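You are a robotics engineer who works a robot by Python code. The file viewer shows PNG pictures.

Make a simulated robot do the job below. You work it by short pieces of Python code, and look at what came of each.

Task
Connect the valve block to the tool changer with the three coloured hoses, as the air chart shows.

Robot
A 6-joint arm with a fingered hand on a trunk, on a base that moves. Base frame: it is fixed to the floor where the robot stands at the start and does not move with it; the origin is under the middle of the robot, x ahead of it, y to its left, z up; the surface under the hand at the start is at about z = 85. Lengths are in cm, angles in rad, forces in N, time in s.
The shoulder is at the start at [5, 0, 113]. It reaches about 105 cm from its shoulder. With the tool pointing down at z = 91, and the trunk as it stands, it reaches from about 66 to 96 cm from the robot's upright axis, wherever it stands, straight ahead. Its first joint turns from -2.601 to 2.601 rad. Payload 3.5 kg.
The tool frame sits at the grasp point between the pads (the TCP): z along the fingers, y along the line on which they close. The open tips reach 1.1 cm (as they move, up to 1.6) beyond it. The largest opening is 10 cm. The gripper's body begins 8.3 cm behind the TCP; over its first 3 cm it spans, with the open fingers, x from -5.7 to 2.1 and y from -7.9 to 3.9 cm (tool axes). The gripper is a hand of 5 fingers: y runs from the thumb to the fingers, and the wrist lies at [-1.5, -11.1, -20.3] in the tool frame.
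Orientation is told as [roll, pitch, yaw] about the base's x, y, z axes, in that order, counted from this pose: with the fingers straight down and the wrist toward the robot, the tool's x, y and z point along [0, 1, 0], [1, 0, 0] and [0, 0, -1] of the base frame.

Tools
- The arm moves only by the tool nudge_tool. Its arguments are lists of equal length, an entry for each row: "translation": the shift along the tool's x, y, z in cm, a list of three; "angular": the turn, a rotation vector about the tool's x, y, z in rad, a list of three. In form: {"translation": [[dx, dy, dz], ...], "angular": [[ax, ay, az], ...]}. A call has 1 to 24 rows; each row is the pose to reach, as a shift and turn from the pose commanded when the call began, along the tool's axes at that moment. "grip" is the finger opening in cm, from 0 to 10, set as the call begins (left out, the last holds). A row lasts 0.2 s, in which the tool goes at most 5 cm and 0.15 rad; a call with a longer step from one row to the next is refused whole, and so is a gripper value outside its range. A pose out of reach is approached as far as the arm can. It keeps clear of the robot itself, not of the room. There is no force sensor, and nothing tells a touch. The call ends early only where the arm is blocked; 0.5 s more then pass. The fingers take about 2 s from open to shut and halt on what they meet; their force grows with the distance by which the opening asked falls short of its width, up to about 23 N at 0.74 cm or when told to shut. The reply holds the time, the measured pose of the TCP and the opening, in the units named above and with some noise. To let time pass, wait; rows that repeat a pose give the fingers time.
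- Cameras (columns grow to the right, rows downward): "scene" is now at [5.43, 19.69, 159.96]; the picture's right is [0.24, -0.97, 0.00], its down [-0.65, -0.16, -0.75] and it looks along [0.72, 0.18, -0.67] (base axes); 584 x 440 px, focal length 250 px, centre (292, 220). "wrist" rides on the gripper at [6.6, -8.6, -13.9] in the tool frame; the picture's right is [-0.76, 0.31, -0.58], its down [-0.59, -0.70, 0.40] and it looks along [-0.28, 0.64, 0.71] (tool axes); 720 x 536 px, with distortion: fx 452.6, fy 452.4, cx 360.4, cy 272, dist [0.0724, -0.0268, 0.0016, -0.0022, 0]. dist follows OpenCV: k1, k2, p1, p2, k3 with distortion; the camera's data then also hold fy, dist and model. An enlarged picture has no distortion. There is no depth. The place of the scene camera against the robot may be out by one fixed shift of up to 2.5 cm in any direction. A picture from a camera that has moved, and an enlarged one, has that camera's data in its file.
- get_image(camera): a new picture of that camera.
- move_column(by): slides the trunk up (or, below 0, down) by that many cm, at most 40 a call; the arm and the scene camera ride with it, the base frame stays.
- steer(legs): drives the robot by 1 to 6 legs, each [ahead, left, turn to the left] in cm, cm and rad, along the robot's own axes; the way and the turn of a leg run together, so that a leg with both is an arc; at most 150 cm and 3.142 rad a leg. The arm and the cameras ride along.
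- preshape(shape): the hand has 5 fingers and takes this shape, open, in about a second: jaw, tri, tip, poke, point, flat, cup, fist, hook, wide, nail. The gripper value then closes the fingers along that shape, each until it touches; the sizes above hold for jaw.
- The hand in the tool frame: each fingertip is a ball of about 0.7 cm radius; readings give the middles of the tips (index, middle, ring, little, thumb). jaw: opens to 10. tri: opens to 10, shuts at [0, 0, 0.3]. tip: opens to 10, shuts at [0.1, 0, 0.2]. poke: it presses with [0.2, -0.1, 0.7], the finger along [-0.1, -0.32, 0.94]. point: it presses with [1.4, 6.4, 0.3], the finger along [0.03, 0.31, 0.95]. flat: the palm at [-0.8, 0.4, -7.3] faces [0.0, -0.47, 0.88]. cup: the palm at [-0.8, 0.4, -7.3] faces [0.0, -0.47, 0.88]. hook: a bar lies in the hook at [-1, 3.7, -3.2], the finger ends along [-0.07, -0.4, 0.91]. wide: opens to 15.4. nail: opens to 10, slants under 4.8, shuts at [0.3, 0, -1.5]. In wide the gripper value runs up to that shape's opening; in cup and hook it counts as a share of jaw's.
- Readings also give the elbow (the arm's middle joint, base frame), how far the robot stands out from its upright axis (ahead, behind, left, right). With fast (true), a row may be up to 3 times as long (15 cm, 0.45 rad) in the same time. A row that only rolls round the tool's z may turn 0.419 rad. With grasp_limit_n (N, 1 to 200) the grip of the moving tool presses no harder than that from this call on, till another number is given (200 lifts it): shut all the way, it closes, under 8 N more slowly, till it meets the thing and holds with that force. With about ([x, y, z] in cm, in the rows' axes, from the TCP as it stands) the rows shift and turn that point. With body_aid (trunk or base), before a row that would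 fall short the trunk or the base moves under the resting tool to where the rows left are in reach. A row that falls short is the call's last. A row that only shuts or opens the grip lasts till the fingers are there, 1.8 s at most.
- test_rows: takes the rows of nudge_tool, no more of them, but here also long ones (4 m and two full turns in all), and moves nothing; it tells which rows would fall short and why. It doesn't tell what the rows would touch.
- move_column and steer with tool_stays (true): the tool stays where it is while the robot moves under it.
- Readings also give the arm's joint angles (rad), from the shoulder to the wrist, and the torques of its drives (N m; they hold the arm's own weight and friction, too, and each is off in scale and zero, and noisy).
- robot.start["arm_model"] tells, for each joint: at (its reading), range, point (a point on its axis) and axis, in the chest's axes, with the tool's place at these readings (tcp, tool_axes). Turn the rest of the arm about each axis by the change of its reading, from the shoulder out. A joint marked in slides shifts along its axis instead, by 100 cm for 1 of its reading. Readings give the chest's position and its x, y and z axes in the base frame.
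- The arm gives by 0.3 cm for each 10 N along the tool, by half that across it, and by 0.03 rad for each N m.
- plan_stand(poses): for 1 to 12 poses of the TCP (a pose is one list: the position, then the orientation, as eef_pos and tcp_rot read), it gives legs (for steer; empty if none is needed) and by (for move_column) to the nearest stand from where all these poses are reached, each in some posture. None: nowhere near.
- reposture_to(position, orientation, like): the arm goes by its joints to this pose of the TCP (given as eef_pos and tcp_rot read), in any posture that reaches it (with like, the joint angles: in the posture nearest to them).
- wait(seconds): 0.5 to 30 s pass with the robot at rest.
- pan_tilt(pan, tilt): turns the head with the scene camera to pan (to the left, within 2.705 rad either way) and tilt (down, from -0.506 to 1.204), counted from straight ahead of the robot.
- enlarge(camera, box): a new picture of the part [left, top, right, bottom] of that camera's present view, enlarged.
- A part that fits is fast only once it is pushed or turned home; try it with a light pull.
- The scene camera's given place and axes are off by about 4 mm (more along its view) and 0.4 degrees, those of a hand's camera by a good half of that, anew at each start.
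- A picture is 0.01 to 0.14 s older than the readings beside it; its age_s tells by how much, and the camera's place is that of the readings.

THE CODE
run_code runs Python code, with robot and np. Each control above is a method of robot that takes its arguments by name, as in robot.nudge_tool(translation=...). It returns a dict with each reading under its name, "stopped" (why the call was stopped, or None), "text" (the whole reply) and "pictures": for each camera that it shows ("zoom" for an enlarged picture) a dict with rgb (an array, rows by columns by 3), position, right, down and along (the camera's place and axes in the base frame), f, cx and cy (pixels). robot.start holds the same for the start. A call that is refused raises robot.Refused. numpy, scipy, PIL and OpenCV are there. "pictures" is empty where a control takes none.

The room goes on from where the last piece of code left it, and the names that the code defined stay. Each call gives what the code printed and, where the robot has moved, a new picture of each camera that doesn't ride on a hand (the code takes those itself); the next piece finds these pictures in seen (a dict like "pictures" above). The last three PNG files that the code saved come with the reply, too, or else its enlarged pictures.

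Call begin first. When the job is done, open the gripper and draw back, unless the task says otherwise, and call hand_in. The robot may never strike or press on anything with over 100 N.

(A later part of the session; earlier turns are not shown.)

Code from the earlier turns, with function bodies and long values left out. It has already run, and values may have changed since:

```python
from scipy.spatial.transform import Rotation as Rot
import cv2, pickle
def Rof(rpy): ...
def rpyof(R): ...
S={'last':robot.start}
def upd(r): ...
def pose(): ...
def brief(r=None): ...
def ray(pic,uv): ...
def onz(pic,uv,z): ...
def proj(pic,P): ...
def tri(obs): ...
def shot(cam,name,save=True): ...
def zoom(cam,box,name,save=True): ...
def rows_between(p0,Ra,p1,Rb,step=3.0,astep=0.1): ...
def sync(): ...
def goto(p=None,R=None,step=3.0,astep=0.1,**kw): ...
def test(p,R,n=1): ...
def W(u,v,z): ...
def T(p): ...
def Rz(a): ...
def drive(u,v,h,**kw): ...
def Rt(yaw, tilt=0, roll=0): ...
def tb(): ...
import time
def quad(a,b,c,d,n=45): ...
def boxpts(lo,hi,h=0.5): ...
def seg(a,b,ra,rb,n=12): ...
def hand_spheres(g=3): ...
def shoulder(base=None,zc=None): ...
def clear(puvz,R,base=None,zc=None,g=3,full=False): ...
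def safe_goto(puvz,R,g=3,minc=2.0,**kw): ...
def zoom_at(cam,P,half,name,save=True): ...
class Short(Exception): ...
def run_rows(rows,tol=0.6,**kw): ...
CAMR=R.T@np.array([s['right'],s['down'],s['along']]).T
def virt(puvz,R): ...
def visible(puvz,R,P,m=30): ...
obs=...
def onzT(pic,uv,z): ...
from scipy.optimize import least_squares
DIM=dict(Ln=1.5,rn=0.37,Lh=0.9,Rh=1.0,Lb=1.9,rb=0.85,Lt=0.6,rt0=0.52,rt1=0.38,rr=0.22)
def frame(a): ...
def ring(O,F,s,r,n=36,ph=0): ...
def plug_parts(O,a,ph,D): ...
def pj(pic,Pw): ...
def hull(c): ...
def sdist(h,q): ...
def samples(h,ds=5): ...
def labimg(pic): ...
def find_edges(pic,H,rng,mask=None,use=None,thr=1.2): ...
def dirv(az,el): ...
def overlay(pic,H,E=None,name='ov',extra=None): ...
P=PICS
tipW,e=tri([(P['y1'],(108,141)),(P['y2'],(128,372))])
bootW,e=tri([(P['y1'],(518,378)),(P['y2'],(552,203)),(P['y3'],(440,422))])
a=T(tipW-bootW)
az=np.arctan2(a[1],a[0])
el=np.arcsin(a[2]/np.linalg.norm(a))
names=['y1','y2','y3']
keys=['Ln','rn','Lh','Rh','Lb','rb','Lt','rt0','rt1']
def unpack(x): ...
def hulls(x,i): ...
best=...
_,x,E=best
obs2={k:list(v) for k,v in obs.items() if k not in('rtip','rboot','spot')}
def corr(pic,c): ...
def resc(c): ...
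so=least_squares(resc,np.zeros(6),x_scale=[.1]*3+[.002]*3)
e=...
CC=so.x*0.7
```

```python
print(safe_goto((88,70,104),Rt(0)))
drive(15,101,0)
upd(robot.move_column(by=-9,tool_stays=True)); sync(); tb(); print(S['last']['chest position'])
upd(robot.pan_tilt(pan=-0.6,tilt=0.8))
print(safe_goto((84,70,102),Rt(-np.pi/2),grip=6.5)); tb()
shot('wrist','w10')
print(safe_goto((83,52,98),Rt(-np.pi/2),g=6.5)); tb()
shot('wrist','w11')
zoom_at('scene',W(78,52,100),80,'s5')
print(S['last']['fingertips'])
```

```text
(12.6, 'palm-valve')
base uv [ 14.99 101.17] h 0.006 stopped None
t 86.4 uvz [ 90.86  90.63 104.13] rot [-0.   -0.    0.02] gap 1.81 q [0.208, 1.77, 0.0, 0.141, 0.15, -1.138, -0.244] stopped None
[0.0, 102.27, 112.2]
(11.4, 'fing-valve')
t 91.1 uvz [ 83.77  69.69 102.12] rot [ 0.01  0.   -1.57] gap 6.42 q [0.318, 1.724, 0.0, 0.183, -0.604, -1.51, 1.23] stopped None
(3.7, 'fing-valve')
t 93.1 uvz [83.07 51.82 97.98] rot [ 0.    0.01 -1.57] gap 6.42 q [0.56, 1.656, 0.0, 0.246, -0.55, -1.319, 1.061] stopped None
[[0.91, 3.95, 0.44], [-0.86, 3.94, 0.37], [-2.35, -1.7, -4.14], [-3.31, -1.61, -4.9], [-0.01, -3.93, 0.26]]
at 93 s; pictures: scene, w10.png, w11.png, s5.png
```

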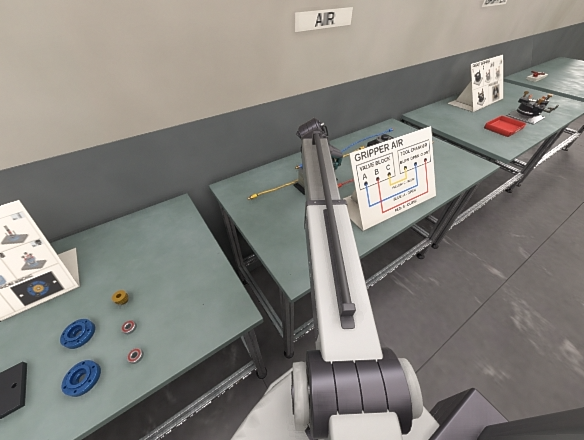

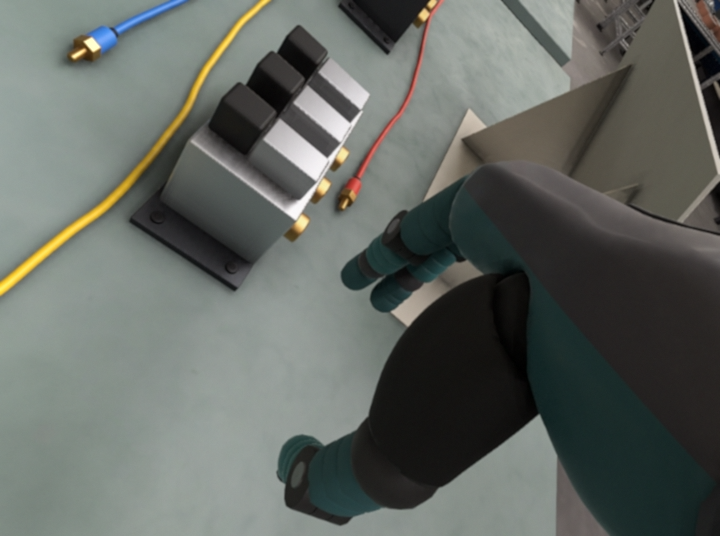

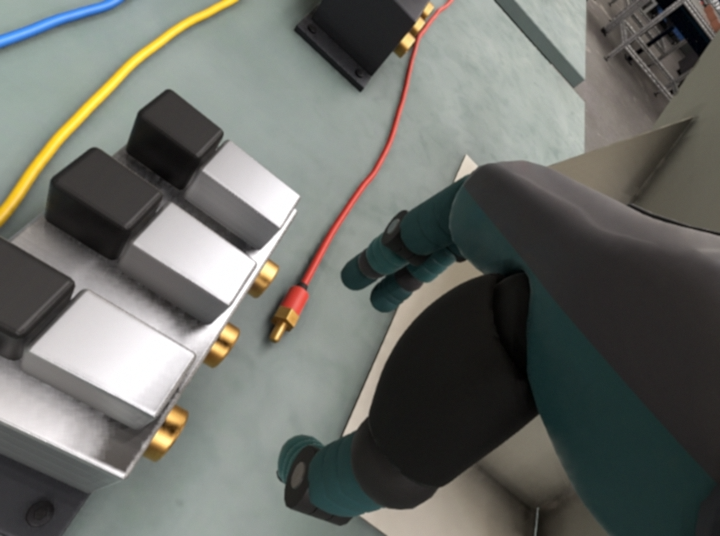

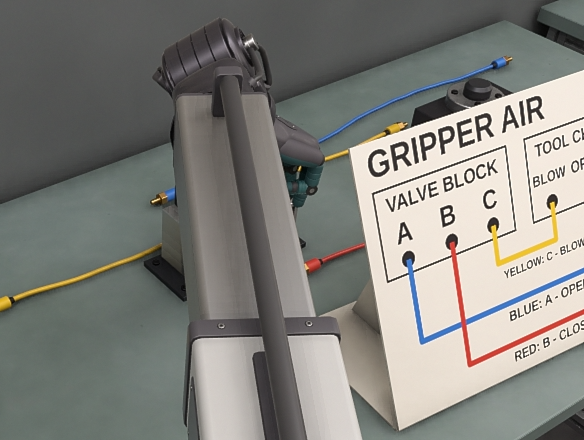

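```python
def C_(n): return corr(P[n],CC)
print('sol',[T(v) if i==0 else v for i,v in enumerate(tri([(C_('w10'),(299,25)),(C_('w11'),(168,89))]))])
print('rtip',T(onz(C_('w11'),(274,339),85.4)),T(onz(C_('w10'),(342,209),85.4)),'boot',T(onz(C_('w11'),(303,285),85.4)), 'hose',T(onz(C_('w11'),(315,260),85.2)))
print('topA',T(onz(C_('w11'),(126,476),92.4)))
print('chart corner',T(tri([(C_('w10'),(719,178)),(P['s5'],(350,146))])[0]))
print(safe_goto((83,44.6,91),Rt(-np.pi/2),g=6.5,step=2)); tb()
shot('wrist','w12')
zoom_at('scene',W(78,52,100),60,'s6')
```

```text
sol [array([94.83, 44.51, 95.56]), [0.02, 0.02]]
rtip [82.83 46.45 85.4 ] [82.84 46.58 85.4 ] boot [82.85 41.61 85.4 ] hose [82.9  38.91 85.2 ]
topA [86.88 57.68 92.4 ]
chart corner [ 71.41  52.28 111.37]
(2.3, 'boom-chart')
t 95.1 uvz [83.06 44.51 90.96] rot [ 0.    0.01 -1.57] gap 6.42 q [0.641, 1.56, 0.0, 0.284, -0.541, -1.196, 1.042] stopped None
at 95 s; pictures: scene, w12.png, s6.png
```

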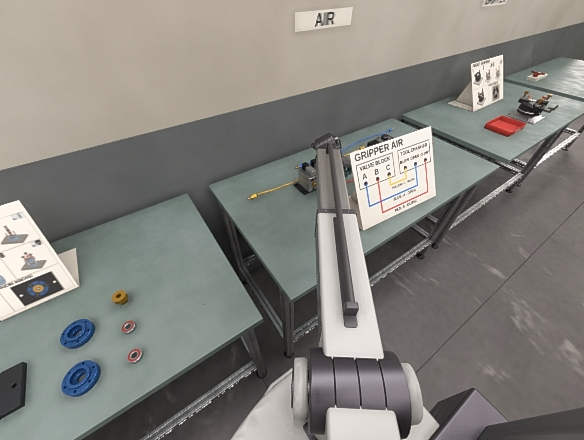

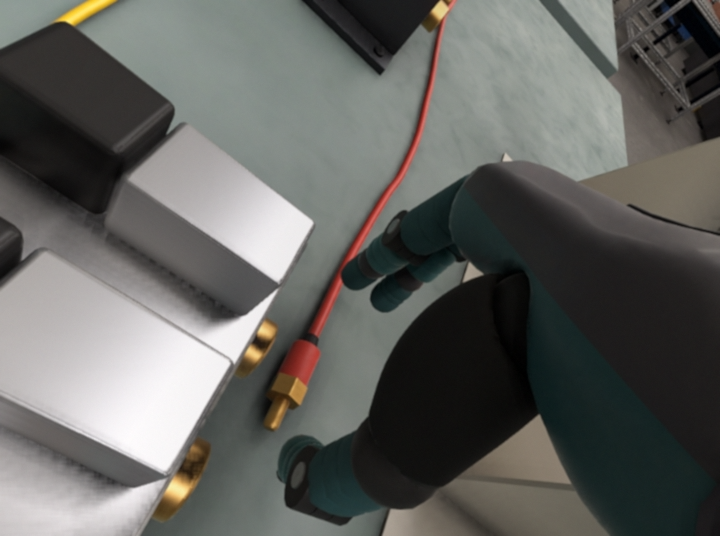

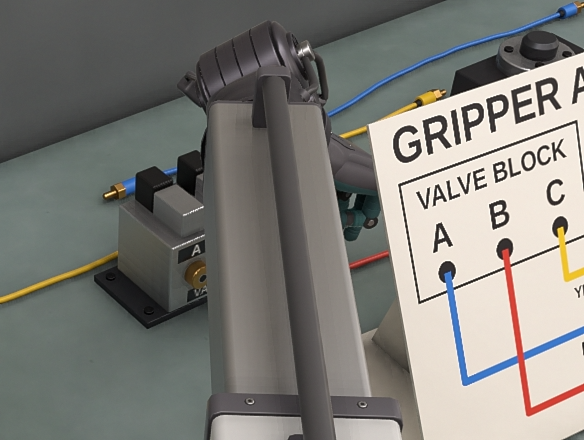

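```python
print(safe_goto((82.85,44.4,86.45),Rt(-np.pi/2),g=6.5,step=1)); tb(); print(S['last']['fingertips'])
shot('wrist','w13')
print(safe_goto((82.6,48.4,86.45),Rt(-np.pi/2),g=6.5,step=0.7)); tb(); print(S['last']['fingertips'])
shot('wrist','w14')
```

```text
(2.3, 'boom-chart')
t 96.6 uvz [82.85 44.46 86.53] rot [ 0.    0.   -1.57] gap 6.43 q [0.644, 1.501, 0.0, 0.286, -0.555, -1.143, 1.073] stopped None
[[0.91, 3.95, 0.44], [-0.91, 4.01, 0.49], [-2.35, -1.7, -4.14], [-3.31, -1.61, -4.9], [-0.01, -3.93, 0.26]]
(2.7, 'palm-valve')
t 98.2 uvz [82.54 48.31 86.53] rot [ 0.    0.   -1.57] gap 6.45 q [0.602, 1.499, 0.0, 0.26, -0.567, -1.162, 1.114] stopped None
[[0.92, 4.05, 0.5], [-0.91, 4.01, 0.49], [-2.35, -1.7, -4.14], [-3.31, -1.61, -4.9], [-0.01, -3.93, 0.26]]
at 98 s; pictures: scene, w13.png, w14.png
```

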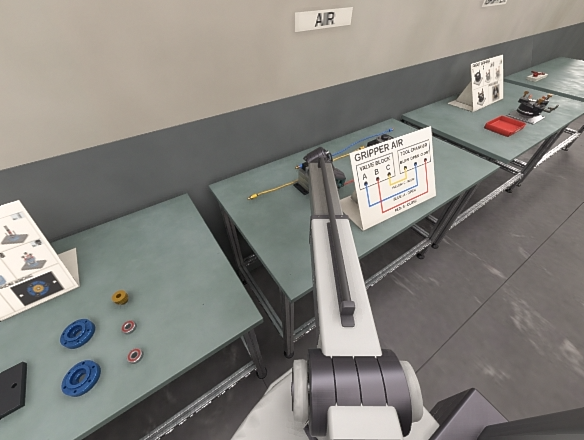

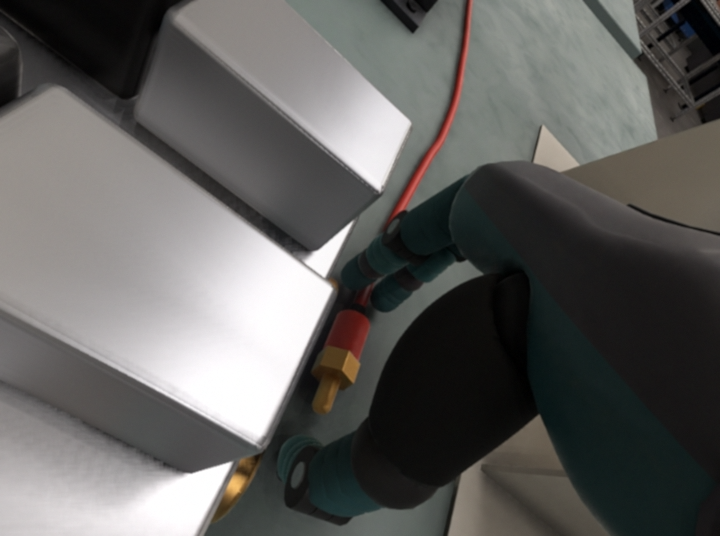

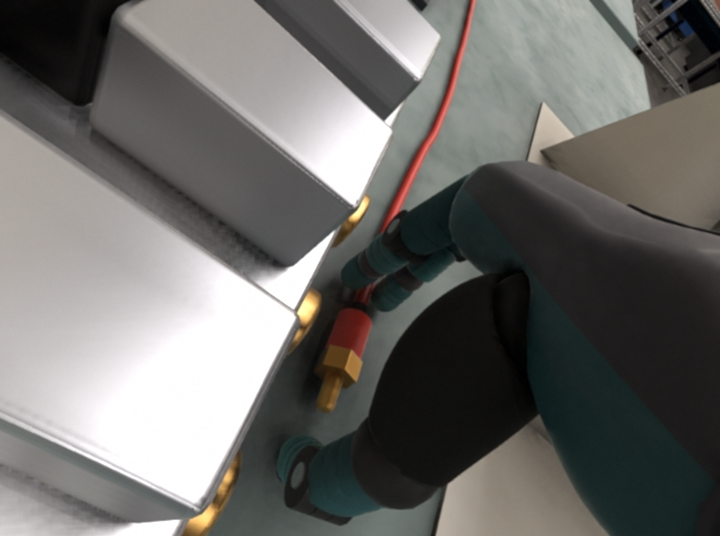

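```python
print(safe_goto((82.4,65,86.45),Rt(-np.pi/2),g=6.5,step=0.8)); tb()
shot('wrist','w15')
print(safe_goto((82.4,64.5,94),Rt(-np.pi/2),g=6.5,step=1.5)); tb()
print(safe_goto((82.4,68,104),Rt(-np.pi/2),g=6.5)); tb()
shot('wrist','w16')
```

```text
(2.9, 'palm-valve')
t 102.9 uvz [82.38 65.12 86.63] rot [ 0.    0.   -1.57] gap 6.51 q [0.394, 1.491, 0.0, 0.18, -0.616, -1.272, 1.3] stopped None
(3.4, 'fing-valve')
t 104.9 uvz [82.3  64.45 93.99] rot [ 0.    0.   -1.57] gap 6.51 q [0.401, 1.604, 0.0, 0.18, -0.599, -1.361, 1.227] stopped None
(5.2, 'fing-valve')
t 106.2 uvz [ 82.11  68.01 103.9 ] rot [ 0.    0.   -1.57] gap 6.51 q [0.353, 1.754, 0.0, 0.176, -0.597, -1.513, 1.183] stopped None
at 106 s; pictures: scene, w15.png, w16.png
```

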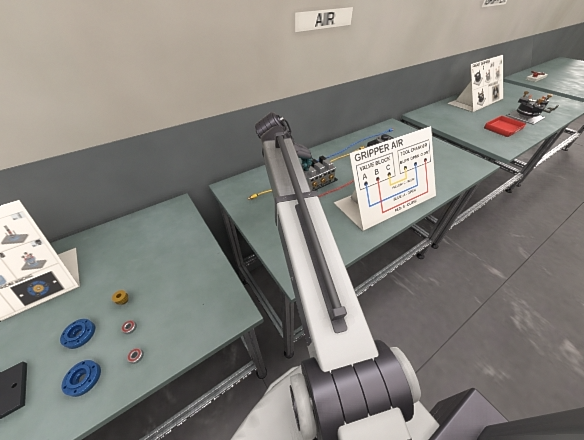

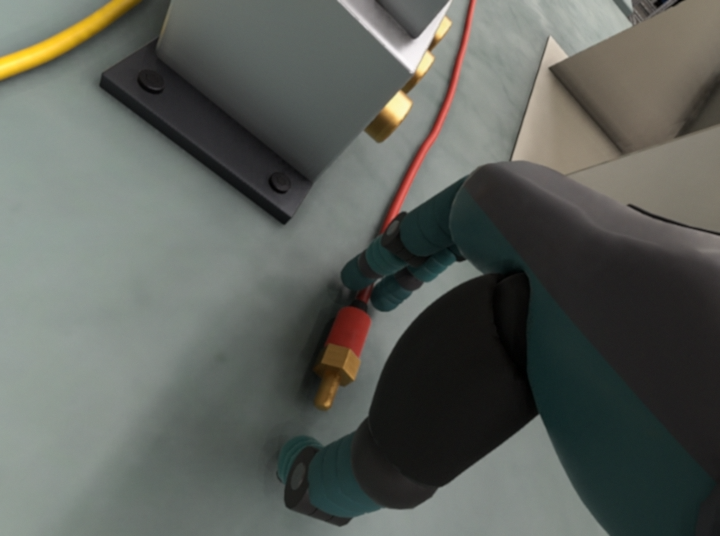

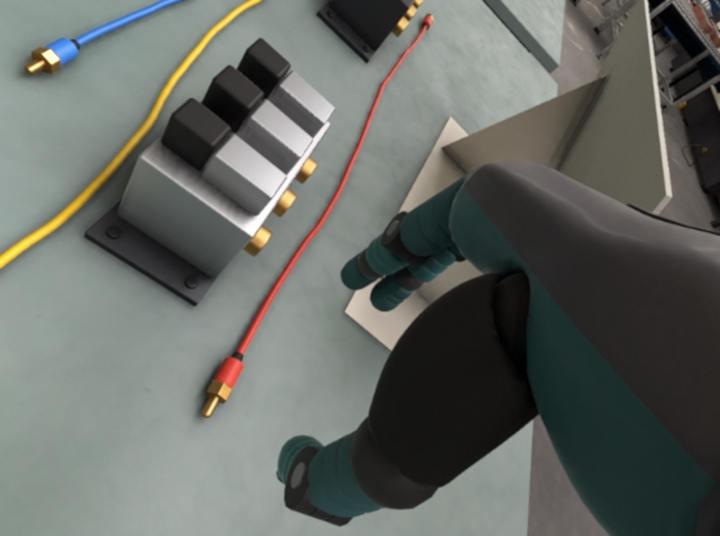

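```python
def finger_mask(pic,dil=7):
    hsv=cv2.cvtColor(pic['rgb'],cv2.COLOR_RGB2HSV).astype(int)
    m=((hsv[...,0]>80)&(hsv[...,0]<100)&(hsv[...,1]>95)).astype(np.uint8)
    m=cv2.morphologyEx(m,cv2.MORPH_OPEN,np.ones((5,5),np.uint8))
    return cv2.dilate(m,np.ones((2*dil+1,2*dil+1),np.uint8))
def fit_plug(pic,tip,axis,rngs=(24,14,8,4,3),name='ov',mask=None,phs=(0,0.35,0.7),use=None,quiet=False):
    a=T(axis); a=a/np.linalg.norm(a); x0=np.r_[T(tip),np.arctan2(a[1],a[0]),np.arcsin(a[2]),0]
    if mask is None: mask=finger_mask(pic)
    Hf=lambda x:{k:hull(pj(pic,v)) for k,v in plug_parts(W(*x[:3]),dirv(x[3],x[4]),x[5],DIM).items()}
    best=None
    for ph in phs:
        x=x0.copy(); x[5]=ph
        for rng in rngs:
            E=find_edges(pic,Hf(x),rng,mask,use)
            def res(x):
                H=Hf(x); return np.concatenate([sdist(H[k],q) for k,q in E.items() if len(q)]+[(x[:3]-x0[:3])/0.5,(x[3:5]-x0[3:5])/0.15])
            so=least_squares(res,x,loss='cauchy',f_scale=max(1.0,rng/5),x_scale=0.01,max_nfev=25); x=so.x
        sc=np.exp(-so.fun[:-5]**2/2).sum()
        if best is None or sc>best[0]: best=(sc,x,E,len(so.fun)-5,so)
    sc,x,E,n,so=best
    overlay(pic,Hf(x),E,name)
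    if not quiet: print('plug tip',x[:3],'az %.3f el %.3f ph %.2f score %.0f/%d'%(x[3],x[4],x[5],sc,n))
    return W(*x[:3]),dirv(x[3],x[4])
def zc_(P_,half,name,save=False):
    zoom_at('wrist',P_,half,name,save); P[name+'c']=corr(P[name],CC); return P[name+'c']
print(safe_goto((92,76,100),Rt(-0.5),g=4.5,grip=4.5))
print(safe_goto((98.2,79.9,91),Rt(0.03),g=4.5)); tb()
pic=zc_(W(98.2,80.4,85.5),75,'y4')
tipY,axY=fit_plug(pic,W(98.2,82.9,85.5),dirv(1.607,0),rngs=(40,24,14,8,4,3))
```

```text
(10.9, 'fing-valve')
(9.5, 'palm-table')
t 110.5 uvz [98.27 79.99 90.98] rot [-0.    0.    0.03] gap 4.39 q [0.332, 1.559, 0.0, 0.23, 0.26, -0.962, -0.443] stopped None
plug tip [98.28 82.94 85.4 ] az 1.598 el -0.013 ph 0.39 score 209/221
at 110 s; pictures: scene, ov.png
```

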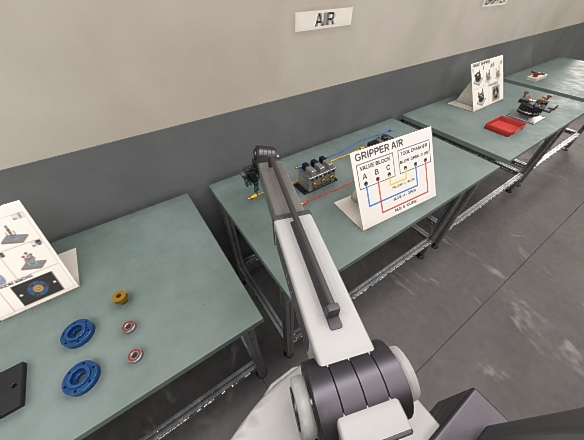

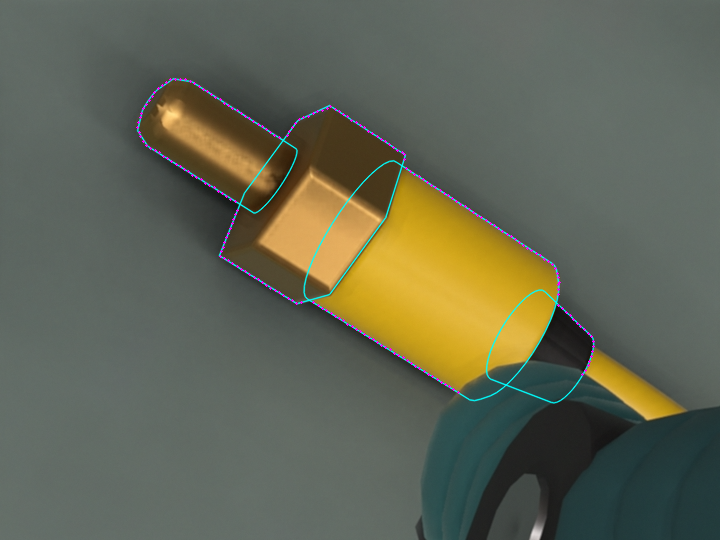

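```python
def hold(n=1,**kw):
    return upd(robot.nudge_tool(translation=[[0,0,0]]*n,angular=[[0,0,0]]*n,**kw))
def plug_tool(tip,ax):
    p,R=pose(); t=R.T@(tip-p); a=R.T@ax; print('in tool: tip',t,'axis',np.round(a,3).tolist()); return t,a
g=T(tipY-axY*3.0)
print(safe_goto((g[0],g[1],85.88),Rt(0.03),g=4.5,step=1)); tb(); print(S['last']['fingertips'])
pic=zc_(W(*g),100,'y5',True)
r=hold(grip=0); tb(); print(r['fingertips'])
pic=zc_(tipY-axY*2.2,100,'y6')
t_,a_=fit_plug(pic,tipY,axY); plug_tool(t_,a_)
```

```text
(4.4, 'palm-table')
t 112.0 uvz [98.24 79.86 86.19] rot [0.   0.   0.03] gap 4.47 q [0.333, 1.491, 0.0, 0.234, 0.272, -0.897, -0.464] stopped None
[[0.9, 3.05, 0.46], [-0.96, 3.06, 0.37], [-2.39, -1.66, -4.13], [-3.31, -1.61, -4.9], [0.04, -3.02, 0.34]]
t 112.7 uvz [98.19 79.91 86.21] rot [0.   0.01 0.03] gap 3.49 q [0.332, 1.491, 0.0, 0.234, 0.269, -0.901, -0.461] stopped None
[[0.91, 2.09, 0.39], [-0.92, 2.21, 0.4], [-2.39, -1.66, -4.13], [-3.31, -1.61, -4.9], [0.0, -2.92, 0.3]]
plug tip [98.43 82.89 85.29] az 1.595 el -0.016 ph -0.66 score 181/191
in tool: tip [2.98 0.32 0.92] axis [1.0, 0.004, 0.016]
at 113 s; pictures: scene, y5.png, ov.png
```

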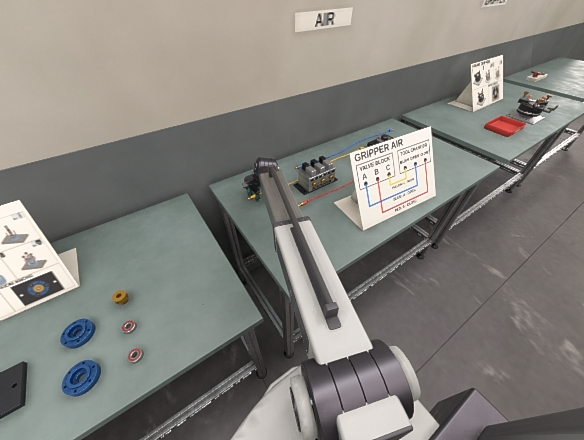

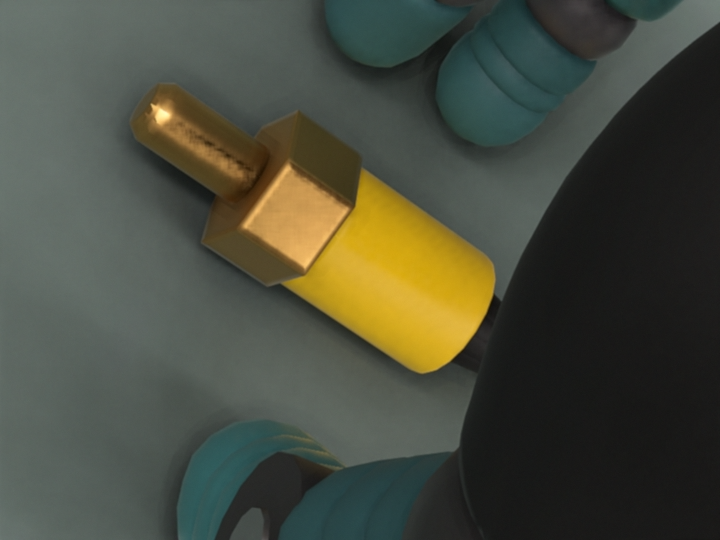

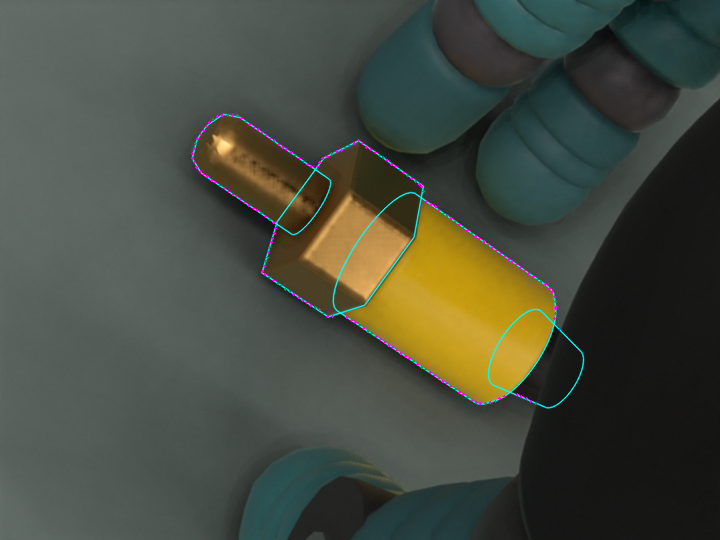

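```python
safe_goto((g[0]+0.1,g[1],86.4),Rt(0.03),g=4.5,step=1,grip=3.5); tb(); print(S['last']['fingertips'])
safe_goto((g[0]+0.1,g[1],86.25),Rt(0.03),g=4.5,step=1); tb()
r=hold(grip=0); tb(); print(r['fingertips'])
r=hold(3); tb(); print(r['fingertips'])
pic=zc_(tipY-axY*2.2,100,'y6')
t_,a_=fit_plug(pic,t_,a_); plug_tool(t_,a_)
```

```text
t 113.4 uvz [98.34 80.08 86.35] rot [0.   0.   0.03] gap 3.15 q [0.33, 1.494, 0.0, 0.234, 0.271, -0.901, -0.461] stopped None
[[0.92, 2.32, 0.46], [-0.9, 2.52, 0.37], [-2.39, -1.66, -4.13], [-3.31, -1.61, -4.9], [-0.01, -2.43, 0.22]]
t 114.1 uvz [98.39 79.98 86.28] rot [0.   0.   0.03] gap 3.34 q [0.332, 1.492, 0.0, 0.234, 0.272, -0.897, -0.464] stopped None
t 115.4 uvz [98.36 80.   86.29] rot [-0.    0.    0.03] gap 1.3 q [0.332, 1.492, 0.0, 0.234, 0.272, -0.897, -0.463] stopped None
[[0.82, 1.32, 0.33], [-0.85, 1.15, 0.4], [-2.39, -1.66, -4.13], [-3.31, -1.61, -4.9], [0.04, -1.53, 0.28]]
t 116.5 uvz [98.36 80.   86.28] rot [0.   0.   0.03] gap 1.14 q [0.332, 1.492, 0.0, 0.234, 0.272, -0.897, -0.464] stopped None
[[0.65, 1.26, 0.29], [-1.05, 1.21, 0.35], [-2.36, -1.97, -5.33], [-3.14, -1.71, -6.1], [-0.07, -1.25, 0.24]]
plug tip [98.56 82.9  85.34] az 1.531 el -0.024 ph 0.43 score 115/122
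in tool: tip [2.9  0.28 0.94] axis [0.997, 0.068, 0.024]
at 117 s; pictures: scene, ov.png
```

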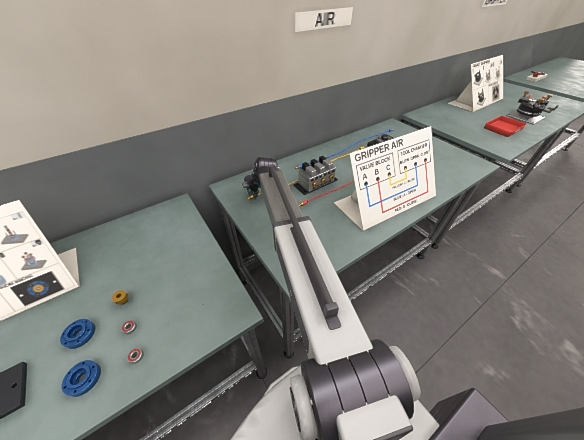

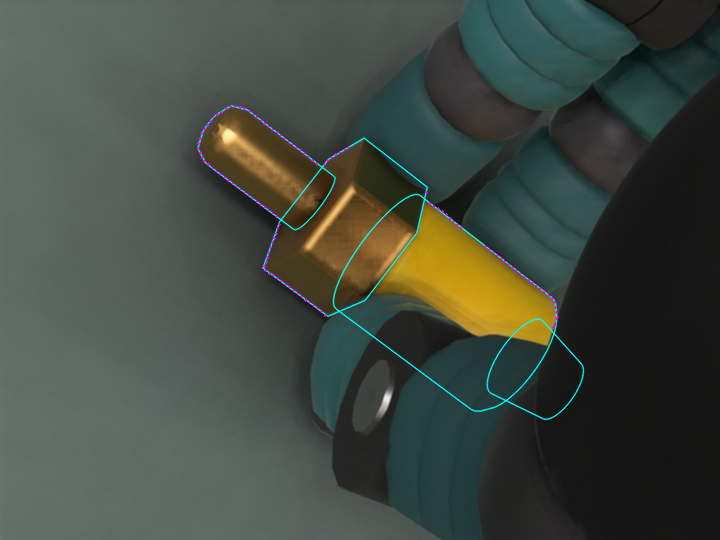

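```python
print(safe_goto((98.3,79.5,90),Rt(0.03),g=1.5,step=0.8)); tb()
def inhand(t=None,a=None,name='ov',half=100,**kw):
    p,R=pose(); t=HELD['t'] if t is None else t; a=HELD['a'] if a is None else a
    tip=p+R@t; ax=R@a
    pic=zc_(tip-ax*2.0,half,'ih')
    tip,ax=fit_plug(pic,tip,ax,name=name,**kw); HELD['t'],HELD['a']=plug_tool(tip,ax); return tip,ax
HELD={}; HELD['t'],HELD['a']=np.array([2.9,0.28,0.94]),np.array([0.997,0.068,0.024])
inhand()
print(safe_goto((95,68,108),Rt(-0.1),g=1.5,step=2)); tb()
shot('wrist','w17')
```

```text
(5.5, 'palm-table')
t 118.0 uvz [98.23 79.35 89.94] rot [0.   0.   0.03] gap 1.14 q [0.339, 1.543, 0.0, 0.232, 0.267, -0.949, -0.454] stopped None
plug tip [98.57 82.26 88.8 ] az 1.535 el -0.062 ph 0.39 score 110/120
in tool: tip [2.9  0.42 1.14] axis [0.996, 0.063, 0.062]
(10.1, 'palm-table')
t 120.6 uvz [ 94.81  67.97 107.98] rot [ 0.   -0.01 -0.1 ] gap 1.13 q [0.489, 1.791, 0.0, 0.257, 0.248, -1.189, -0.405] stopped None
at 121 s; pictures: scene, ov.png, w17.png
```

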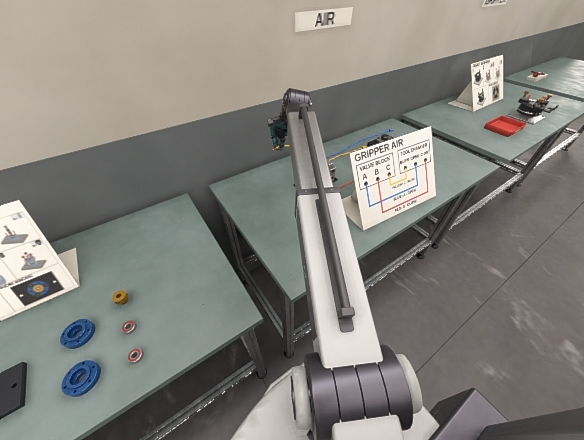

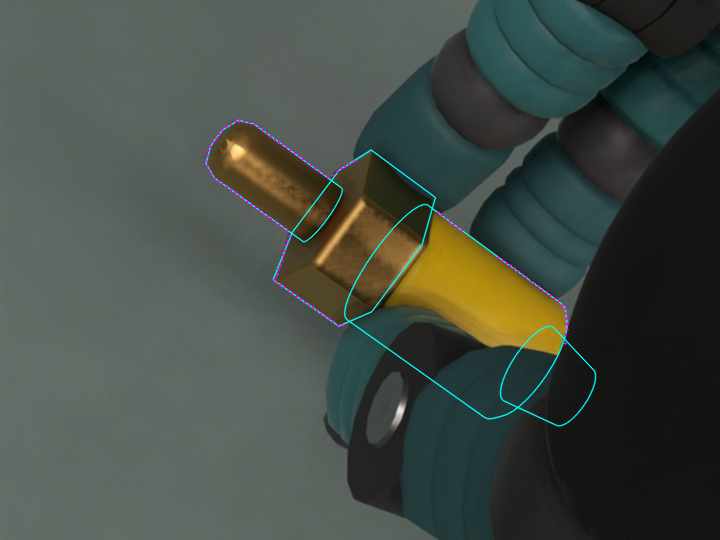

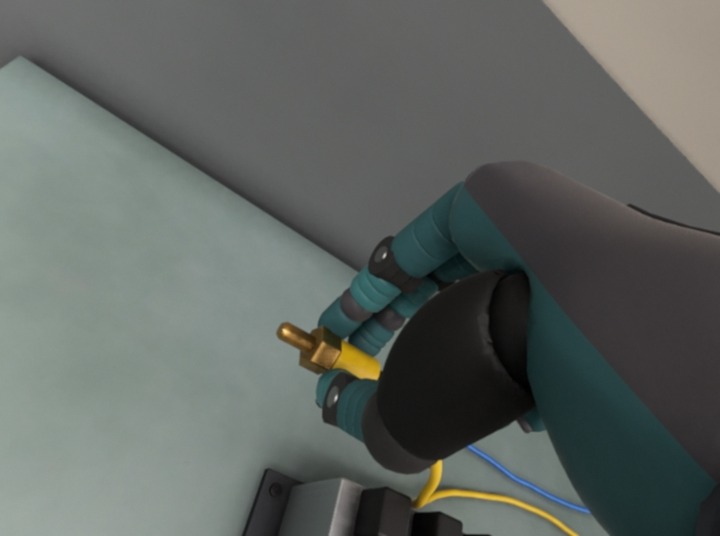

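```python
zoom_at('scene',W(95,60,98),45,'s7')
inhand(rngs=(50,40,24,14,8,4,3)); print(S['last']['fingertips'])
```

```text
plug tip [ 93.35  71.25 109.96] az 1.804 el 0.440 ph 0.02 score 50/74
in tool: tip [ 3.12 -1.77 -1.98] axis [0.856, -0.293, -0.426]
[[0.89, 0.99, 0.36], [-0.68, 1.23, 0.38], [-2.3, -1.93, -5.58], [-3.24, -1.7, -6.18], [-0.24, -1.31, 0.23]]
at 121 s; pictures: s7.png, ov.png
```

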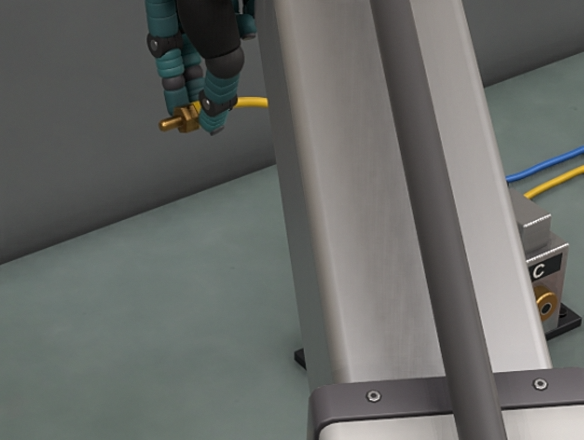

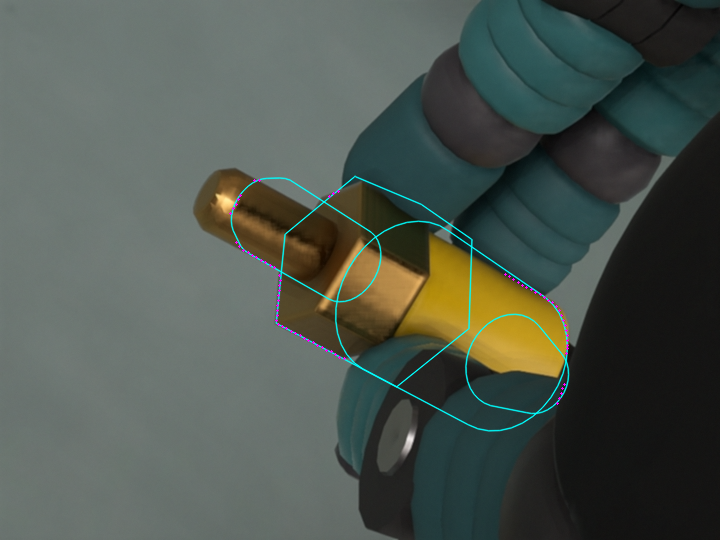

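```python
def plug_mask(pic):
    l=labimg(pic); a,b=l[...,1],l[...,2]
    m=((b>10)&(a>-0.55*b))|(a>18)|(b<-22)
    m=cv2.morphologyEx(m.astype(np.uint8),cv2.MORPH_CLOSE,np.ones((3,3),np.uint8)); 
    return cv2.morphologyEx(m,cv2.MORPH_OPEN,np.ones((3,3),np.uint8))
def fit_plug2(pic,tip,axis,name='ov',nstart=10,quiet=False,excl=None,pivot=3.0,sig=(0.5,0.2)):
    a=T(axis); a=a/np.linalg.norm(a); c0=T(tip)-a*pivot
    x0=np.r_[c0,np.arctan2(a[1],a[0]),np.arcsin(a[2]),0]
    O=lambda x:W(*x[:3])+dirv(x[3],x[4])*pivot
    Hf=lambda x:{k:hull(pj(pic,v)) for k,v in plug_parts(O(x),dirv(x[3],x[4]),x[5],DIM).items()}
    M=plug_mask(pic)
    if excl is not None: M=M*(1-excl)
    H0=Hf(x0); pxcm=pic['f']/np.linalg.norm(W(*c0)-pic['position'])
    n,lab,st,ce=cv2.connectedComponentsWithStats(M); ref=np.zeros_like(M)
    for k in('hex','body','nip'): cv2.fillPoly(ref,[H0[k].astype(np.int32)],1)
    keep=[i for i in range(1,n) if ((lab==i)&(ref>0)).sum()>300]
    M=np.isin(lab,keep).astype(np.uint8)
    cs,_=cv2.findContours(M,cv2.RETR_EXTERNAL,cv2.CHAIN_APPROX_NONE); q=np.vstack([c[:,0] for c in cs]).astype(float)[::5]+0.5
    hh,ww=M.shape; q=q[(q[:,0]>3)&(q[:,0]<ww-3)&(q[:,1]>3)&(q[:,1]<hh-3)]
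    if excl is not None:
        ex=cv2.dilate(excl,np.ones((9,9),np.uint8)); q=q[ex[q[:,1].astype(int),q[:,0].astype(int)]==0]
    def sd(x):
        H=Hf(x); return np.min([sdist(H[k],q) for k in('nip','hex','body')],0)
    def res1(x,s):
        d=sd(x); c=np.where(d>0,3*s,s)
        return np.r_[np.sign(d)*np.sqrt(np.log1p((d/c)**2))*np.where(d>0,3,1),(x[:3]-x0[:3])/sig[0],(x[3:5]-x0[3:5])/sig[1]]
    rs=np.random.RandomState(0); out=[]
    for i in range(nstart):
        x=x0+(np.r_[rs.randn(3)*0.1,rs.randn(2)*0.1,0] if i>2 else 0); x[5]=(i%3)*0.35
        for s in(8,2): x=least_squares(res1,x,args=(s,),x_scale=0.01,max_nfev=15).x
        out.append(((res1(x,1.5)**2).sum(),x))
    out.sort(key=lambda o:o[0]); x=out[0][1]
    Md=cv2.dilate(M,np.ones((7,7),np.uint8)); bad=1-Md
    if excl is not None: bad=bad|ex
    for rng in(3,2.5):
        E=find_edges(pic,Hf(x),rng,bad,('nip','hex','body'),thr=0.8)
        def res(x):
            H=Hf(x); return np.concatenate([sdist(H[k],qq) for k,qq in E.items() if len(qq)]+[(x[:3]-x0[:3])/sig[0],(x[3:5]-x0[3:5])/sig[1]])
        so=least_squares(res,x,loss='cauchy',f_scale=0.8,x_scale=0.01,max_nfev=25); x=so.x
    overlay(pic,Hf(x),E,name)
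    if not quiet: print('plug tip',T(O(x)),'az %.3f el %.3f ph %.2f score %.0f/%d'%(x[3],x[4],x[5],np.exp(-so.fun[:-5]**2/2).sum(),len(so.fun)-5))
    return O(x),dirv(x[3],x[4])
def inhand(t=None,a=None,name='ov',half=100,**kw):
    p,R=pose(); t=HELD['t'] if t is None else t; a=HELD['a'] if a is None else a
    tip=p+R@t; ax=R@a
    pic=zc_(tip-ax*1.6,half,'ih')
    tip,ax=fit_plug2(pic,tip,ax,name=name,**kw); HELD['t'],HELD['a']=plug_tool(tip,ax); return tip,ax
# shift the camera correction so that the table contact height agrees
dz_cam=CAMR.T@np.array([0,0,-0.42]); CC[:3]+=dz_cam; print(CC)
HELD['t'],HELD['a']=np.array([2.9,0.3,0.6]),np.array([0.997,0.068,0.024])
t0=time.time(); inhand(); print(time.time()-t0)
```

```text
[ 0.26  0.08 -0.1   0.   -0.01  0.01]
plug tip [ 94.88  70.8  107.43] az 1.577 el -0.007 ph -0.64 score 125/133
in tool: tip [ 2.83 -0.21  0.55] axis [0.994, -0.106, 0.009]
7.143717527389526
at 121 s; pictures: ov.png
```

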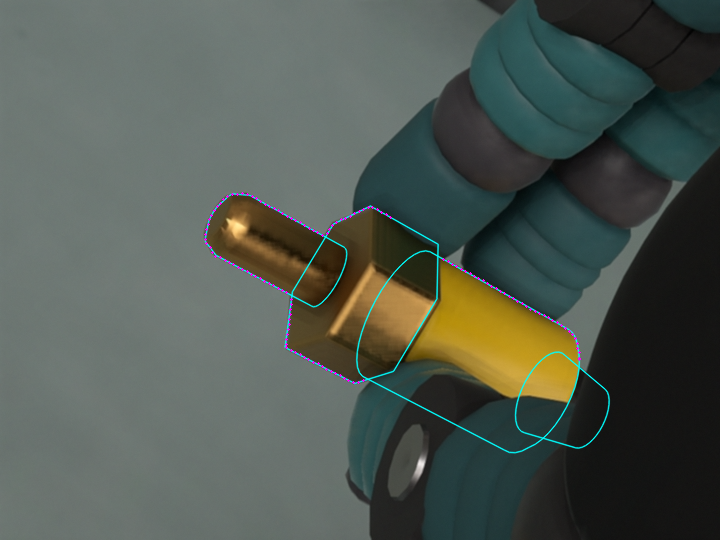

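```python
print(safe_goto((94,60,118),Rt(-0.4),g=1.5,step=2)); tb()
r=upd(robot.move_column(by=8,tool_stays=True)); sync()
drive(15,86,0); tb()
shot('wrist','w18')
zoom_at('scene',W(95,40,98),60,'s7')
```

```text
(14.7, 'fing-valve')
t 122.7 uvz [ 93.95  60.02 117.9 ] rot [ 0.   0.  -0.4] gap 1.06 q [0.548, 1.909, 0.0, 0.304, 0.093, -1.272, -0.147] stopped None
base uv [15.09 86.09] h 0.003 stopped None
t 126.6 uvz [ 93.83  44.82 117.97] rot [-0.   0.  -0.4] gap 1.06 q [0.548, 1.81, 0.0, 0.279, 0.096, -1.173, -0.157] stopped None
at 127 s; pictures: scene, w18.png, s7.png
```

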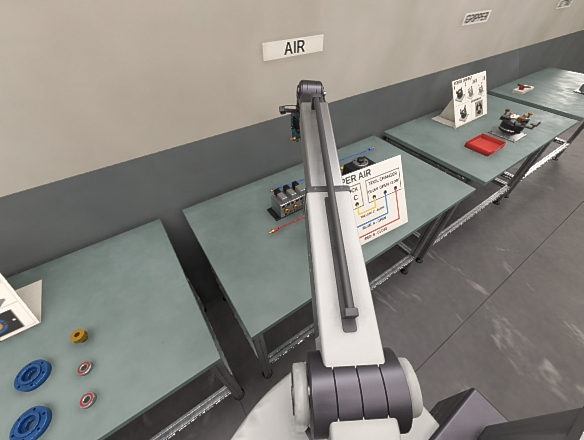

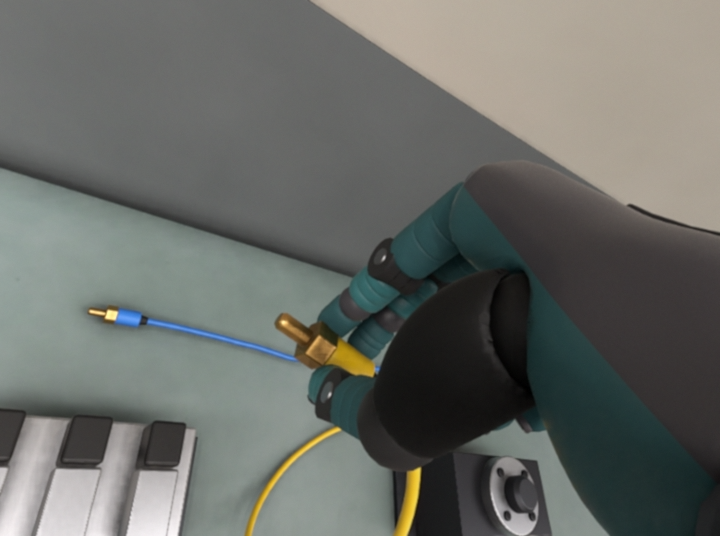

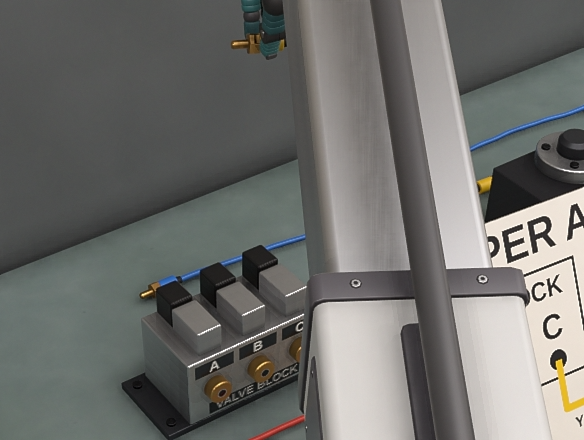

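```python
print(safe_goto((88,45,108),Rt(-0.9,0,-0.1),g=1.5,step=2,astep=0.08)); tb()
shot('wrist','w19')
print(safe_goto((83,46,100),Rt(-1.4,0,-0.25),g=1.5,step=1.5,astep=0.08)); tb()
shot('wrist','w20')
inhand(t=np.array([2.85,-0.2,0.5]),a=np.array([1,-0.05,0]))
```

```text
(10.1, 'boom-chart')
t 128.6 uvz [ 87.87  45.17 107.96] rot [ 0.  -0.1 -0.9] gap 0.98 q [0.497, 1.674, 0.0, 0.19, -0.321, -0.995, 0.487] stopped None
(4.1, 'palm-chart')
t 131.2 uvz [82.95 46.15 99.84] rot [-0.01 -0.25 -1.4 ] gap 1.05 q [0.4, 1.517, 0.0, 0.161, -0.836, -1.101, 1.236] stopped None
plug tip [ 87.39  56.65 109.21] az 0.109 el 0.562 ph -4.27 score 90/100
in tool: tip [  6.09  -6.93 -11.52] axis [0.842, 0.184, -0.507]
at 131 s; pictures: scene, w19.png, w20.png, ov.png
```

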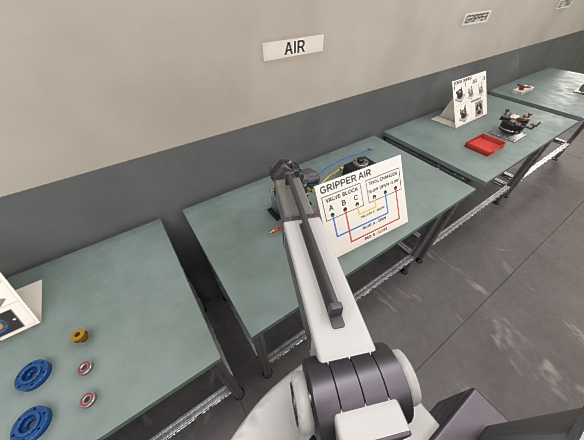

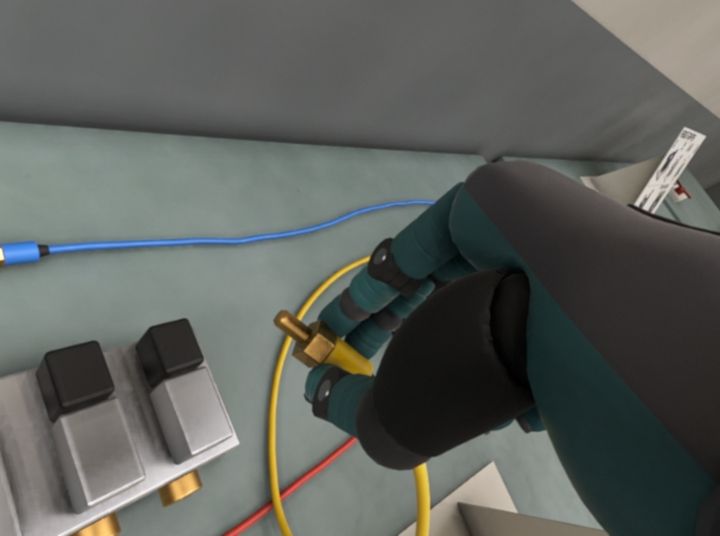

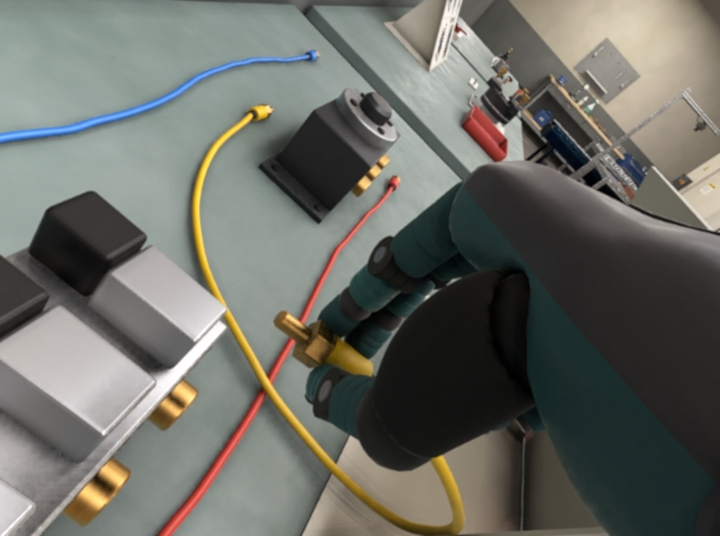

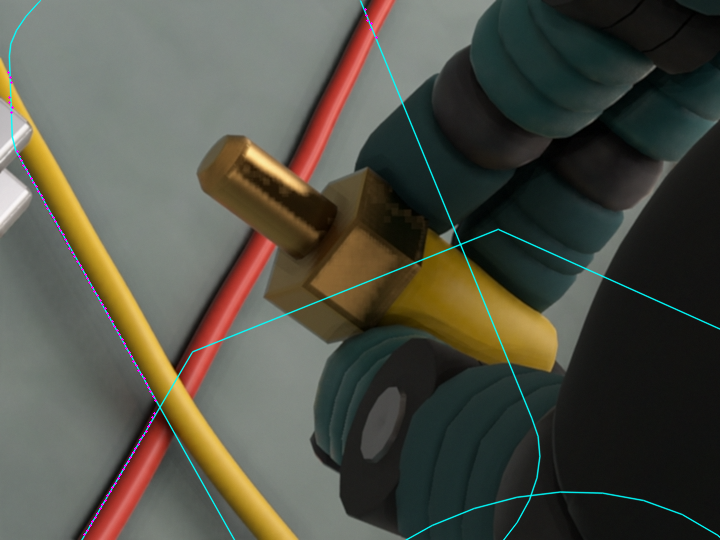

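```python
COL={'c':'y'}
def plug_mask(pic):
    l=labimg(pic); a,b=l[...,1],l[...,2]
    m=((b>9)&(a>-0.55*b)&(a<0.7*b))
    if COL['c']=='r': m|=(a>15)
    if COL['c']=='b': m|=(b<-18)
    m=cv2.morphologyEx(m.astype(np.uint8),cv2.MORPH_CLOSE,np.ones((3,3),np.uint8)); 
    return cv2.morphologyEx(m,cv2.MORPH_OPEN,np.ones((5,5),np.uint8))
def near_excl(pic,tip,ax,m=0.55):
    ref=np.zeros(pic['rgb'].shape[:2],np.uint8)
    for k,v in plug_parts(tip,ax,0,DIM).items():
        if k!='boot': cv2.fillPoly(ref,[hull(pj(pic,v)).astype(np.int32)],1)
    d=cv2.distanceTransform(1-ref,cv2.DIST_L2,3)
    return (d>m*pic['f']/np.linalg.norm(tip-pic['position'])).astype(np.uint8)
def inhand(t=None,a=None,name='ov',half=100,m=0.55,pic=None,excl=None,**kw):
    p,R=pose(); t=HELD['t'] if t is None else np.array(t,float); a=HELD['a'] if a is None else np.array(a,float)
    tip=p+R@t; ax=R@a/np.linalg.norm(a)
    if pic is None: pic=zc_(tip-ax*1.6,half,'ih')
    ex=near_excl(pic,tip,ax,m)
    if excl is not None: ex=ex|excl
    tip,ax=fit_plug2(pic,tip,ax,name=name,excl=ex,**kw); t,a=plug_tool(tip,ax)
    if np.linalg.norm(t-a*3-[0,0,0.4])<1.2: HELD['t'],HELD['a']=t,a
    else: print('BAD FIT')
    return tip,ax
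inhand(t=[2.85,-0.2,0.3],a=[1,-0.05,-0.05]); print(S['last']['fingertips'])
```

```text
plug tip [85.99 46.01 98.91] az -0.169 el -0.252 ph 0.51 score 104/127
in tool: tip [2.98 0.4  1.05] axis [0.915, 0.25, 0.318]
[[1.02, 1.04, 0.31], [-0.54, 0.95, 0.21], [-2.3, -1.93, -5.58], [-3.24, -1.7, -6.18], [0.15, -1.33, 0.3]]
at 131 s; pictures: ov.png
```

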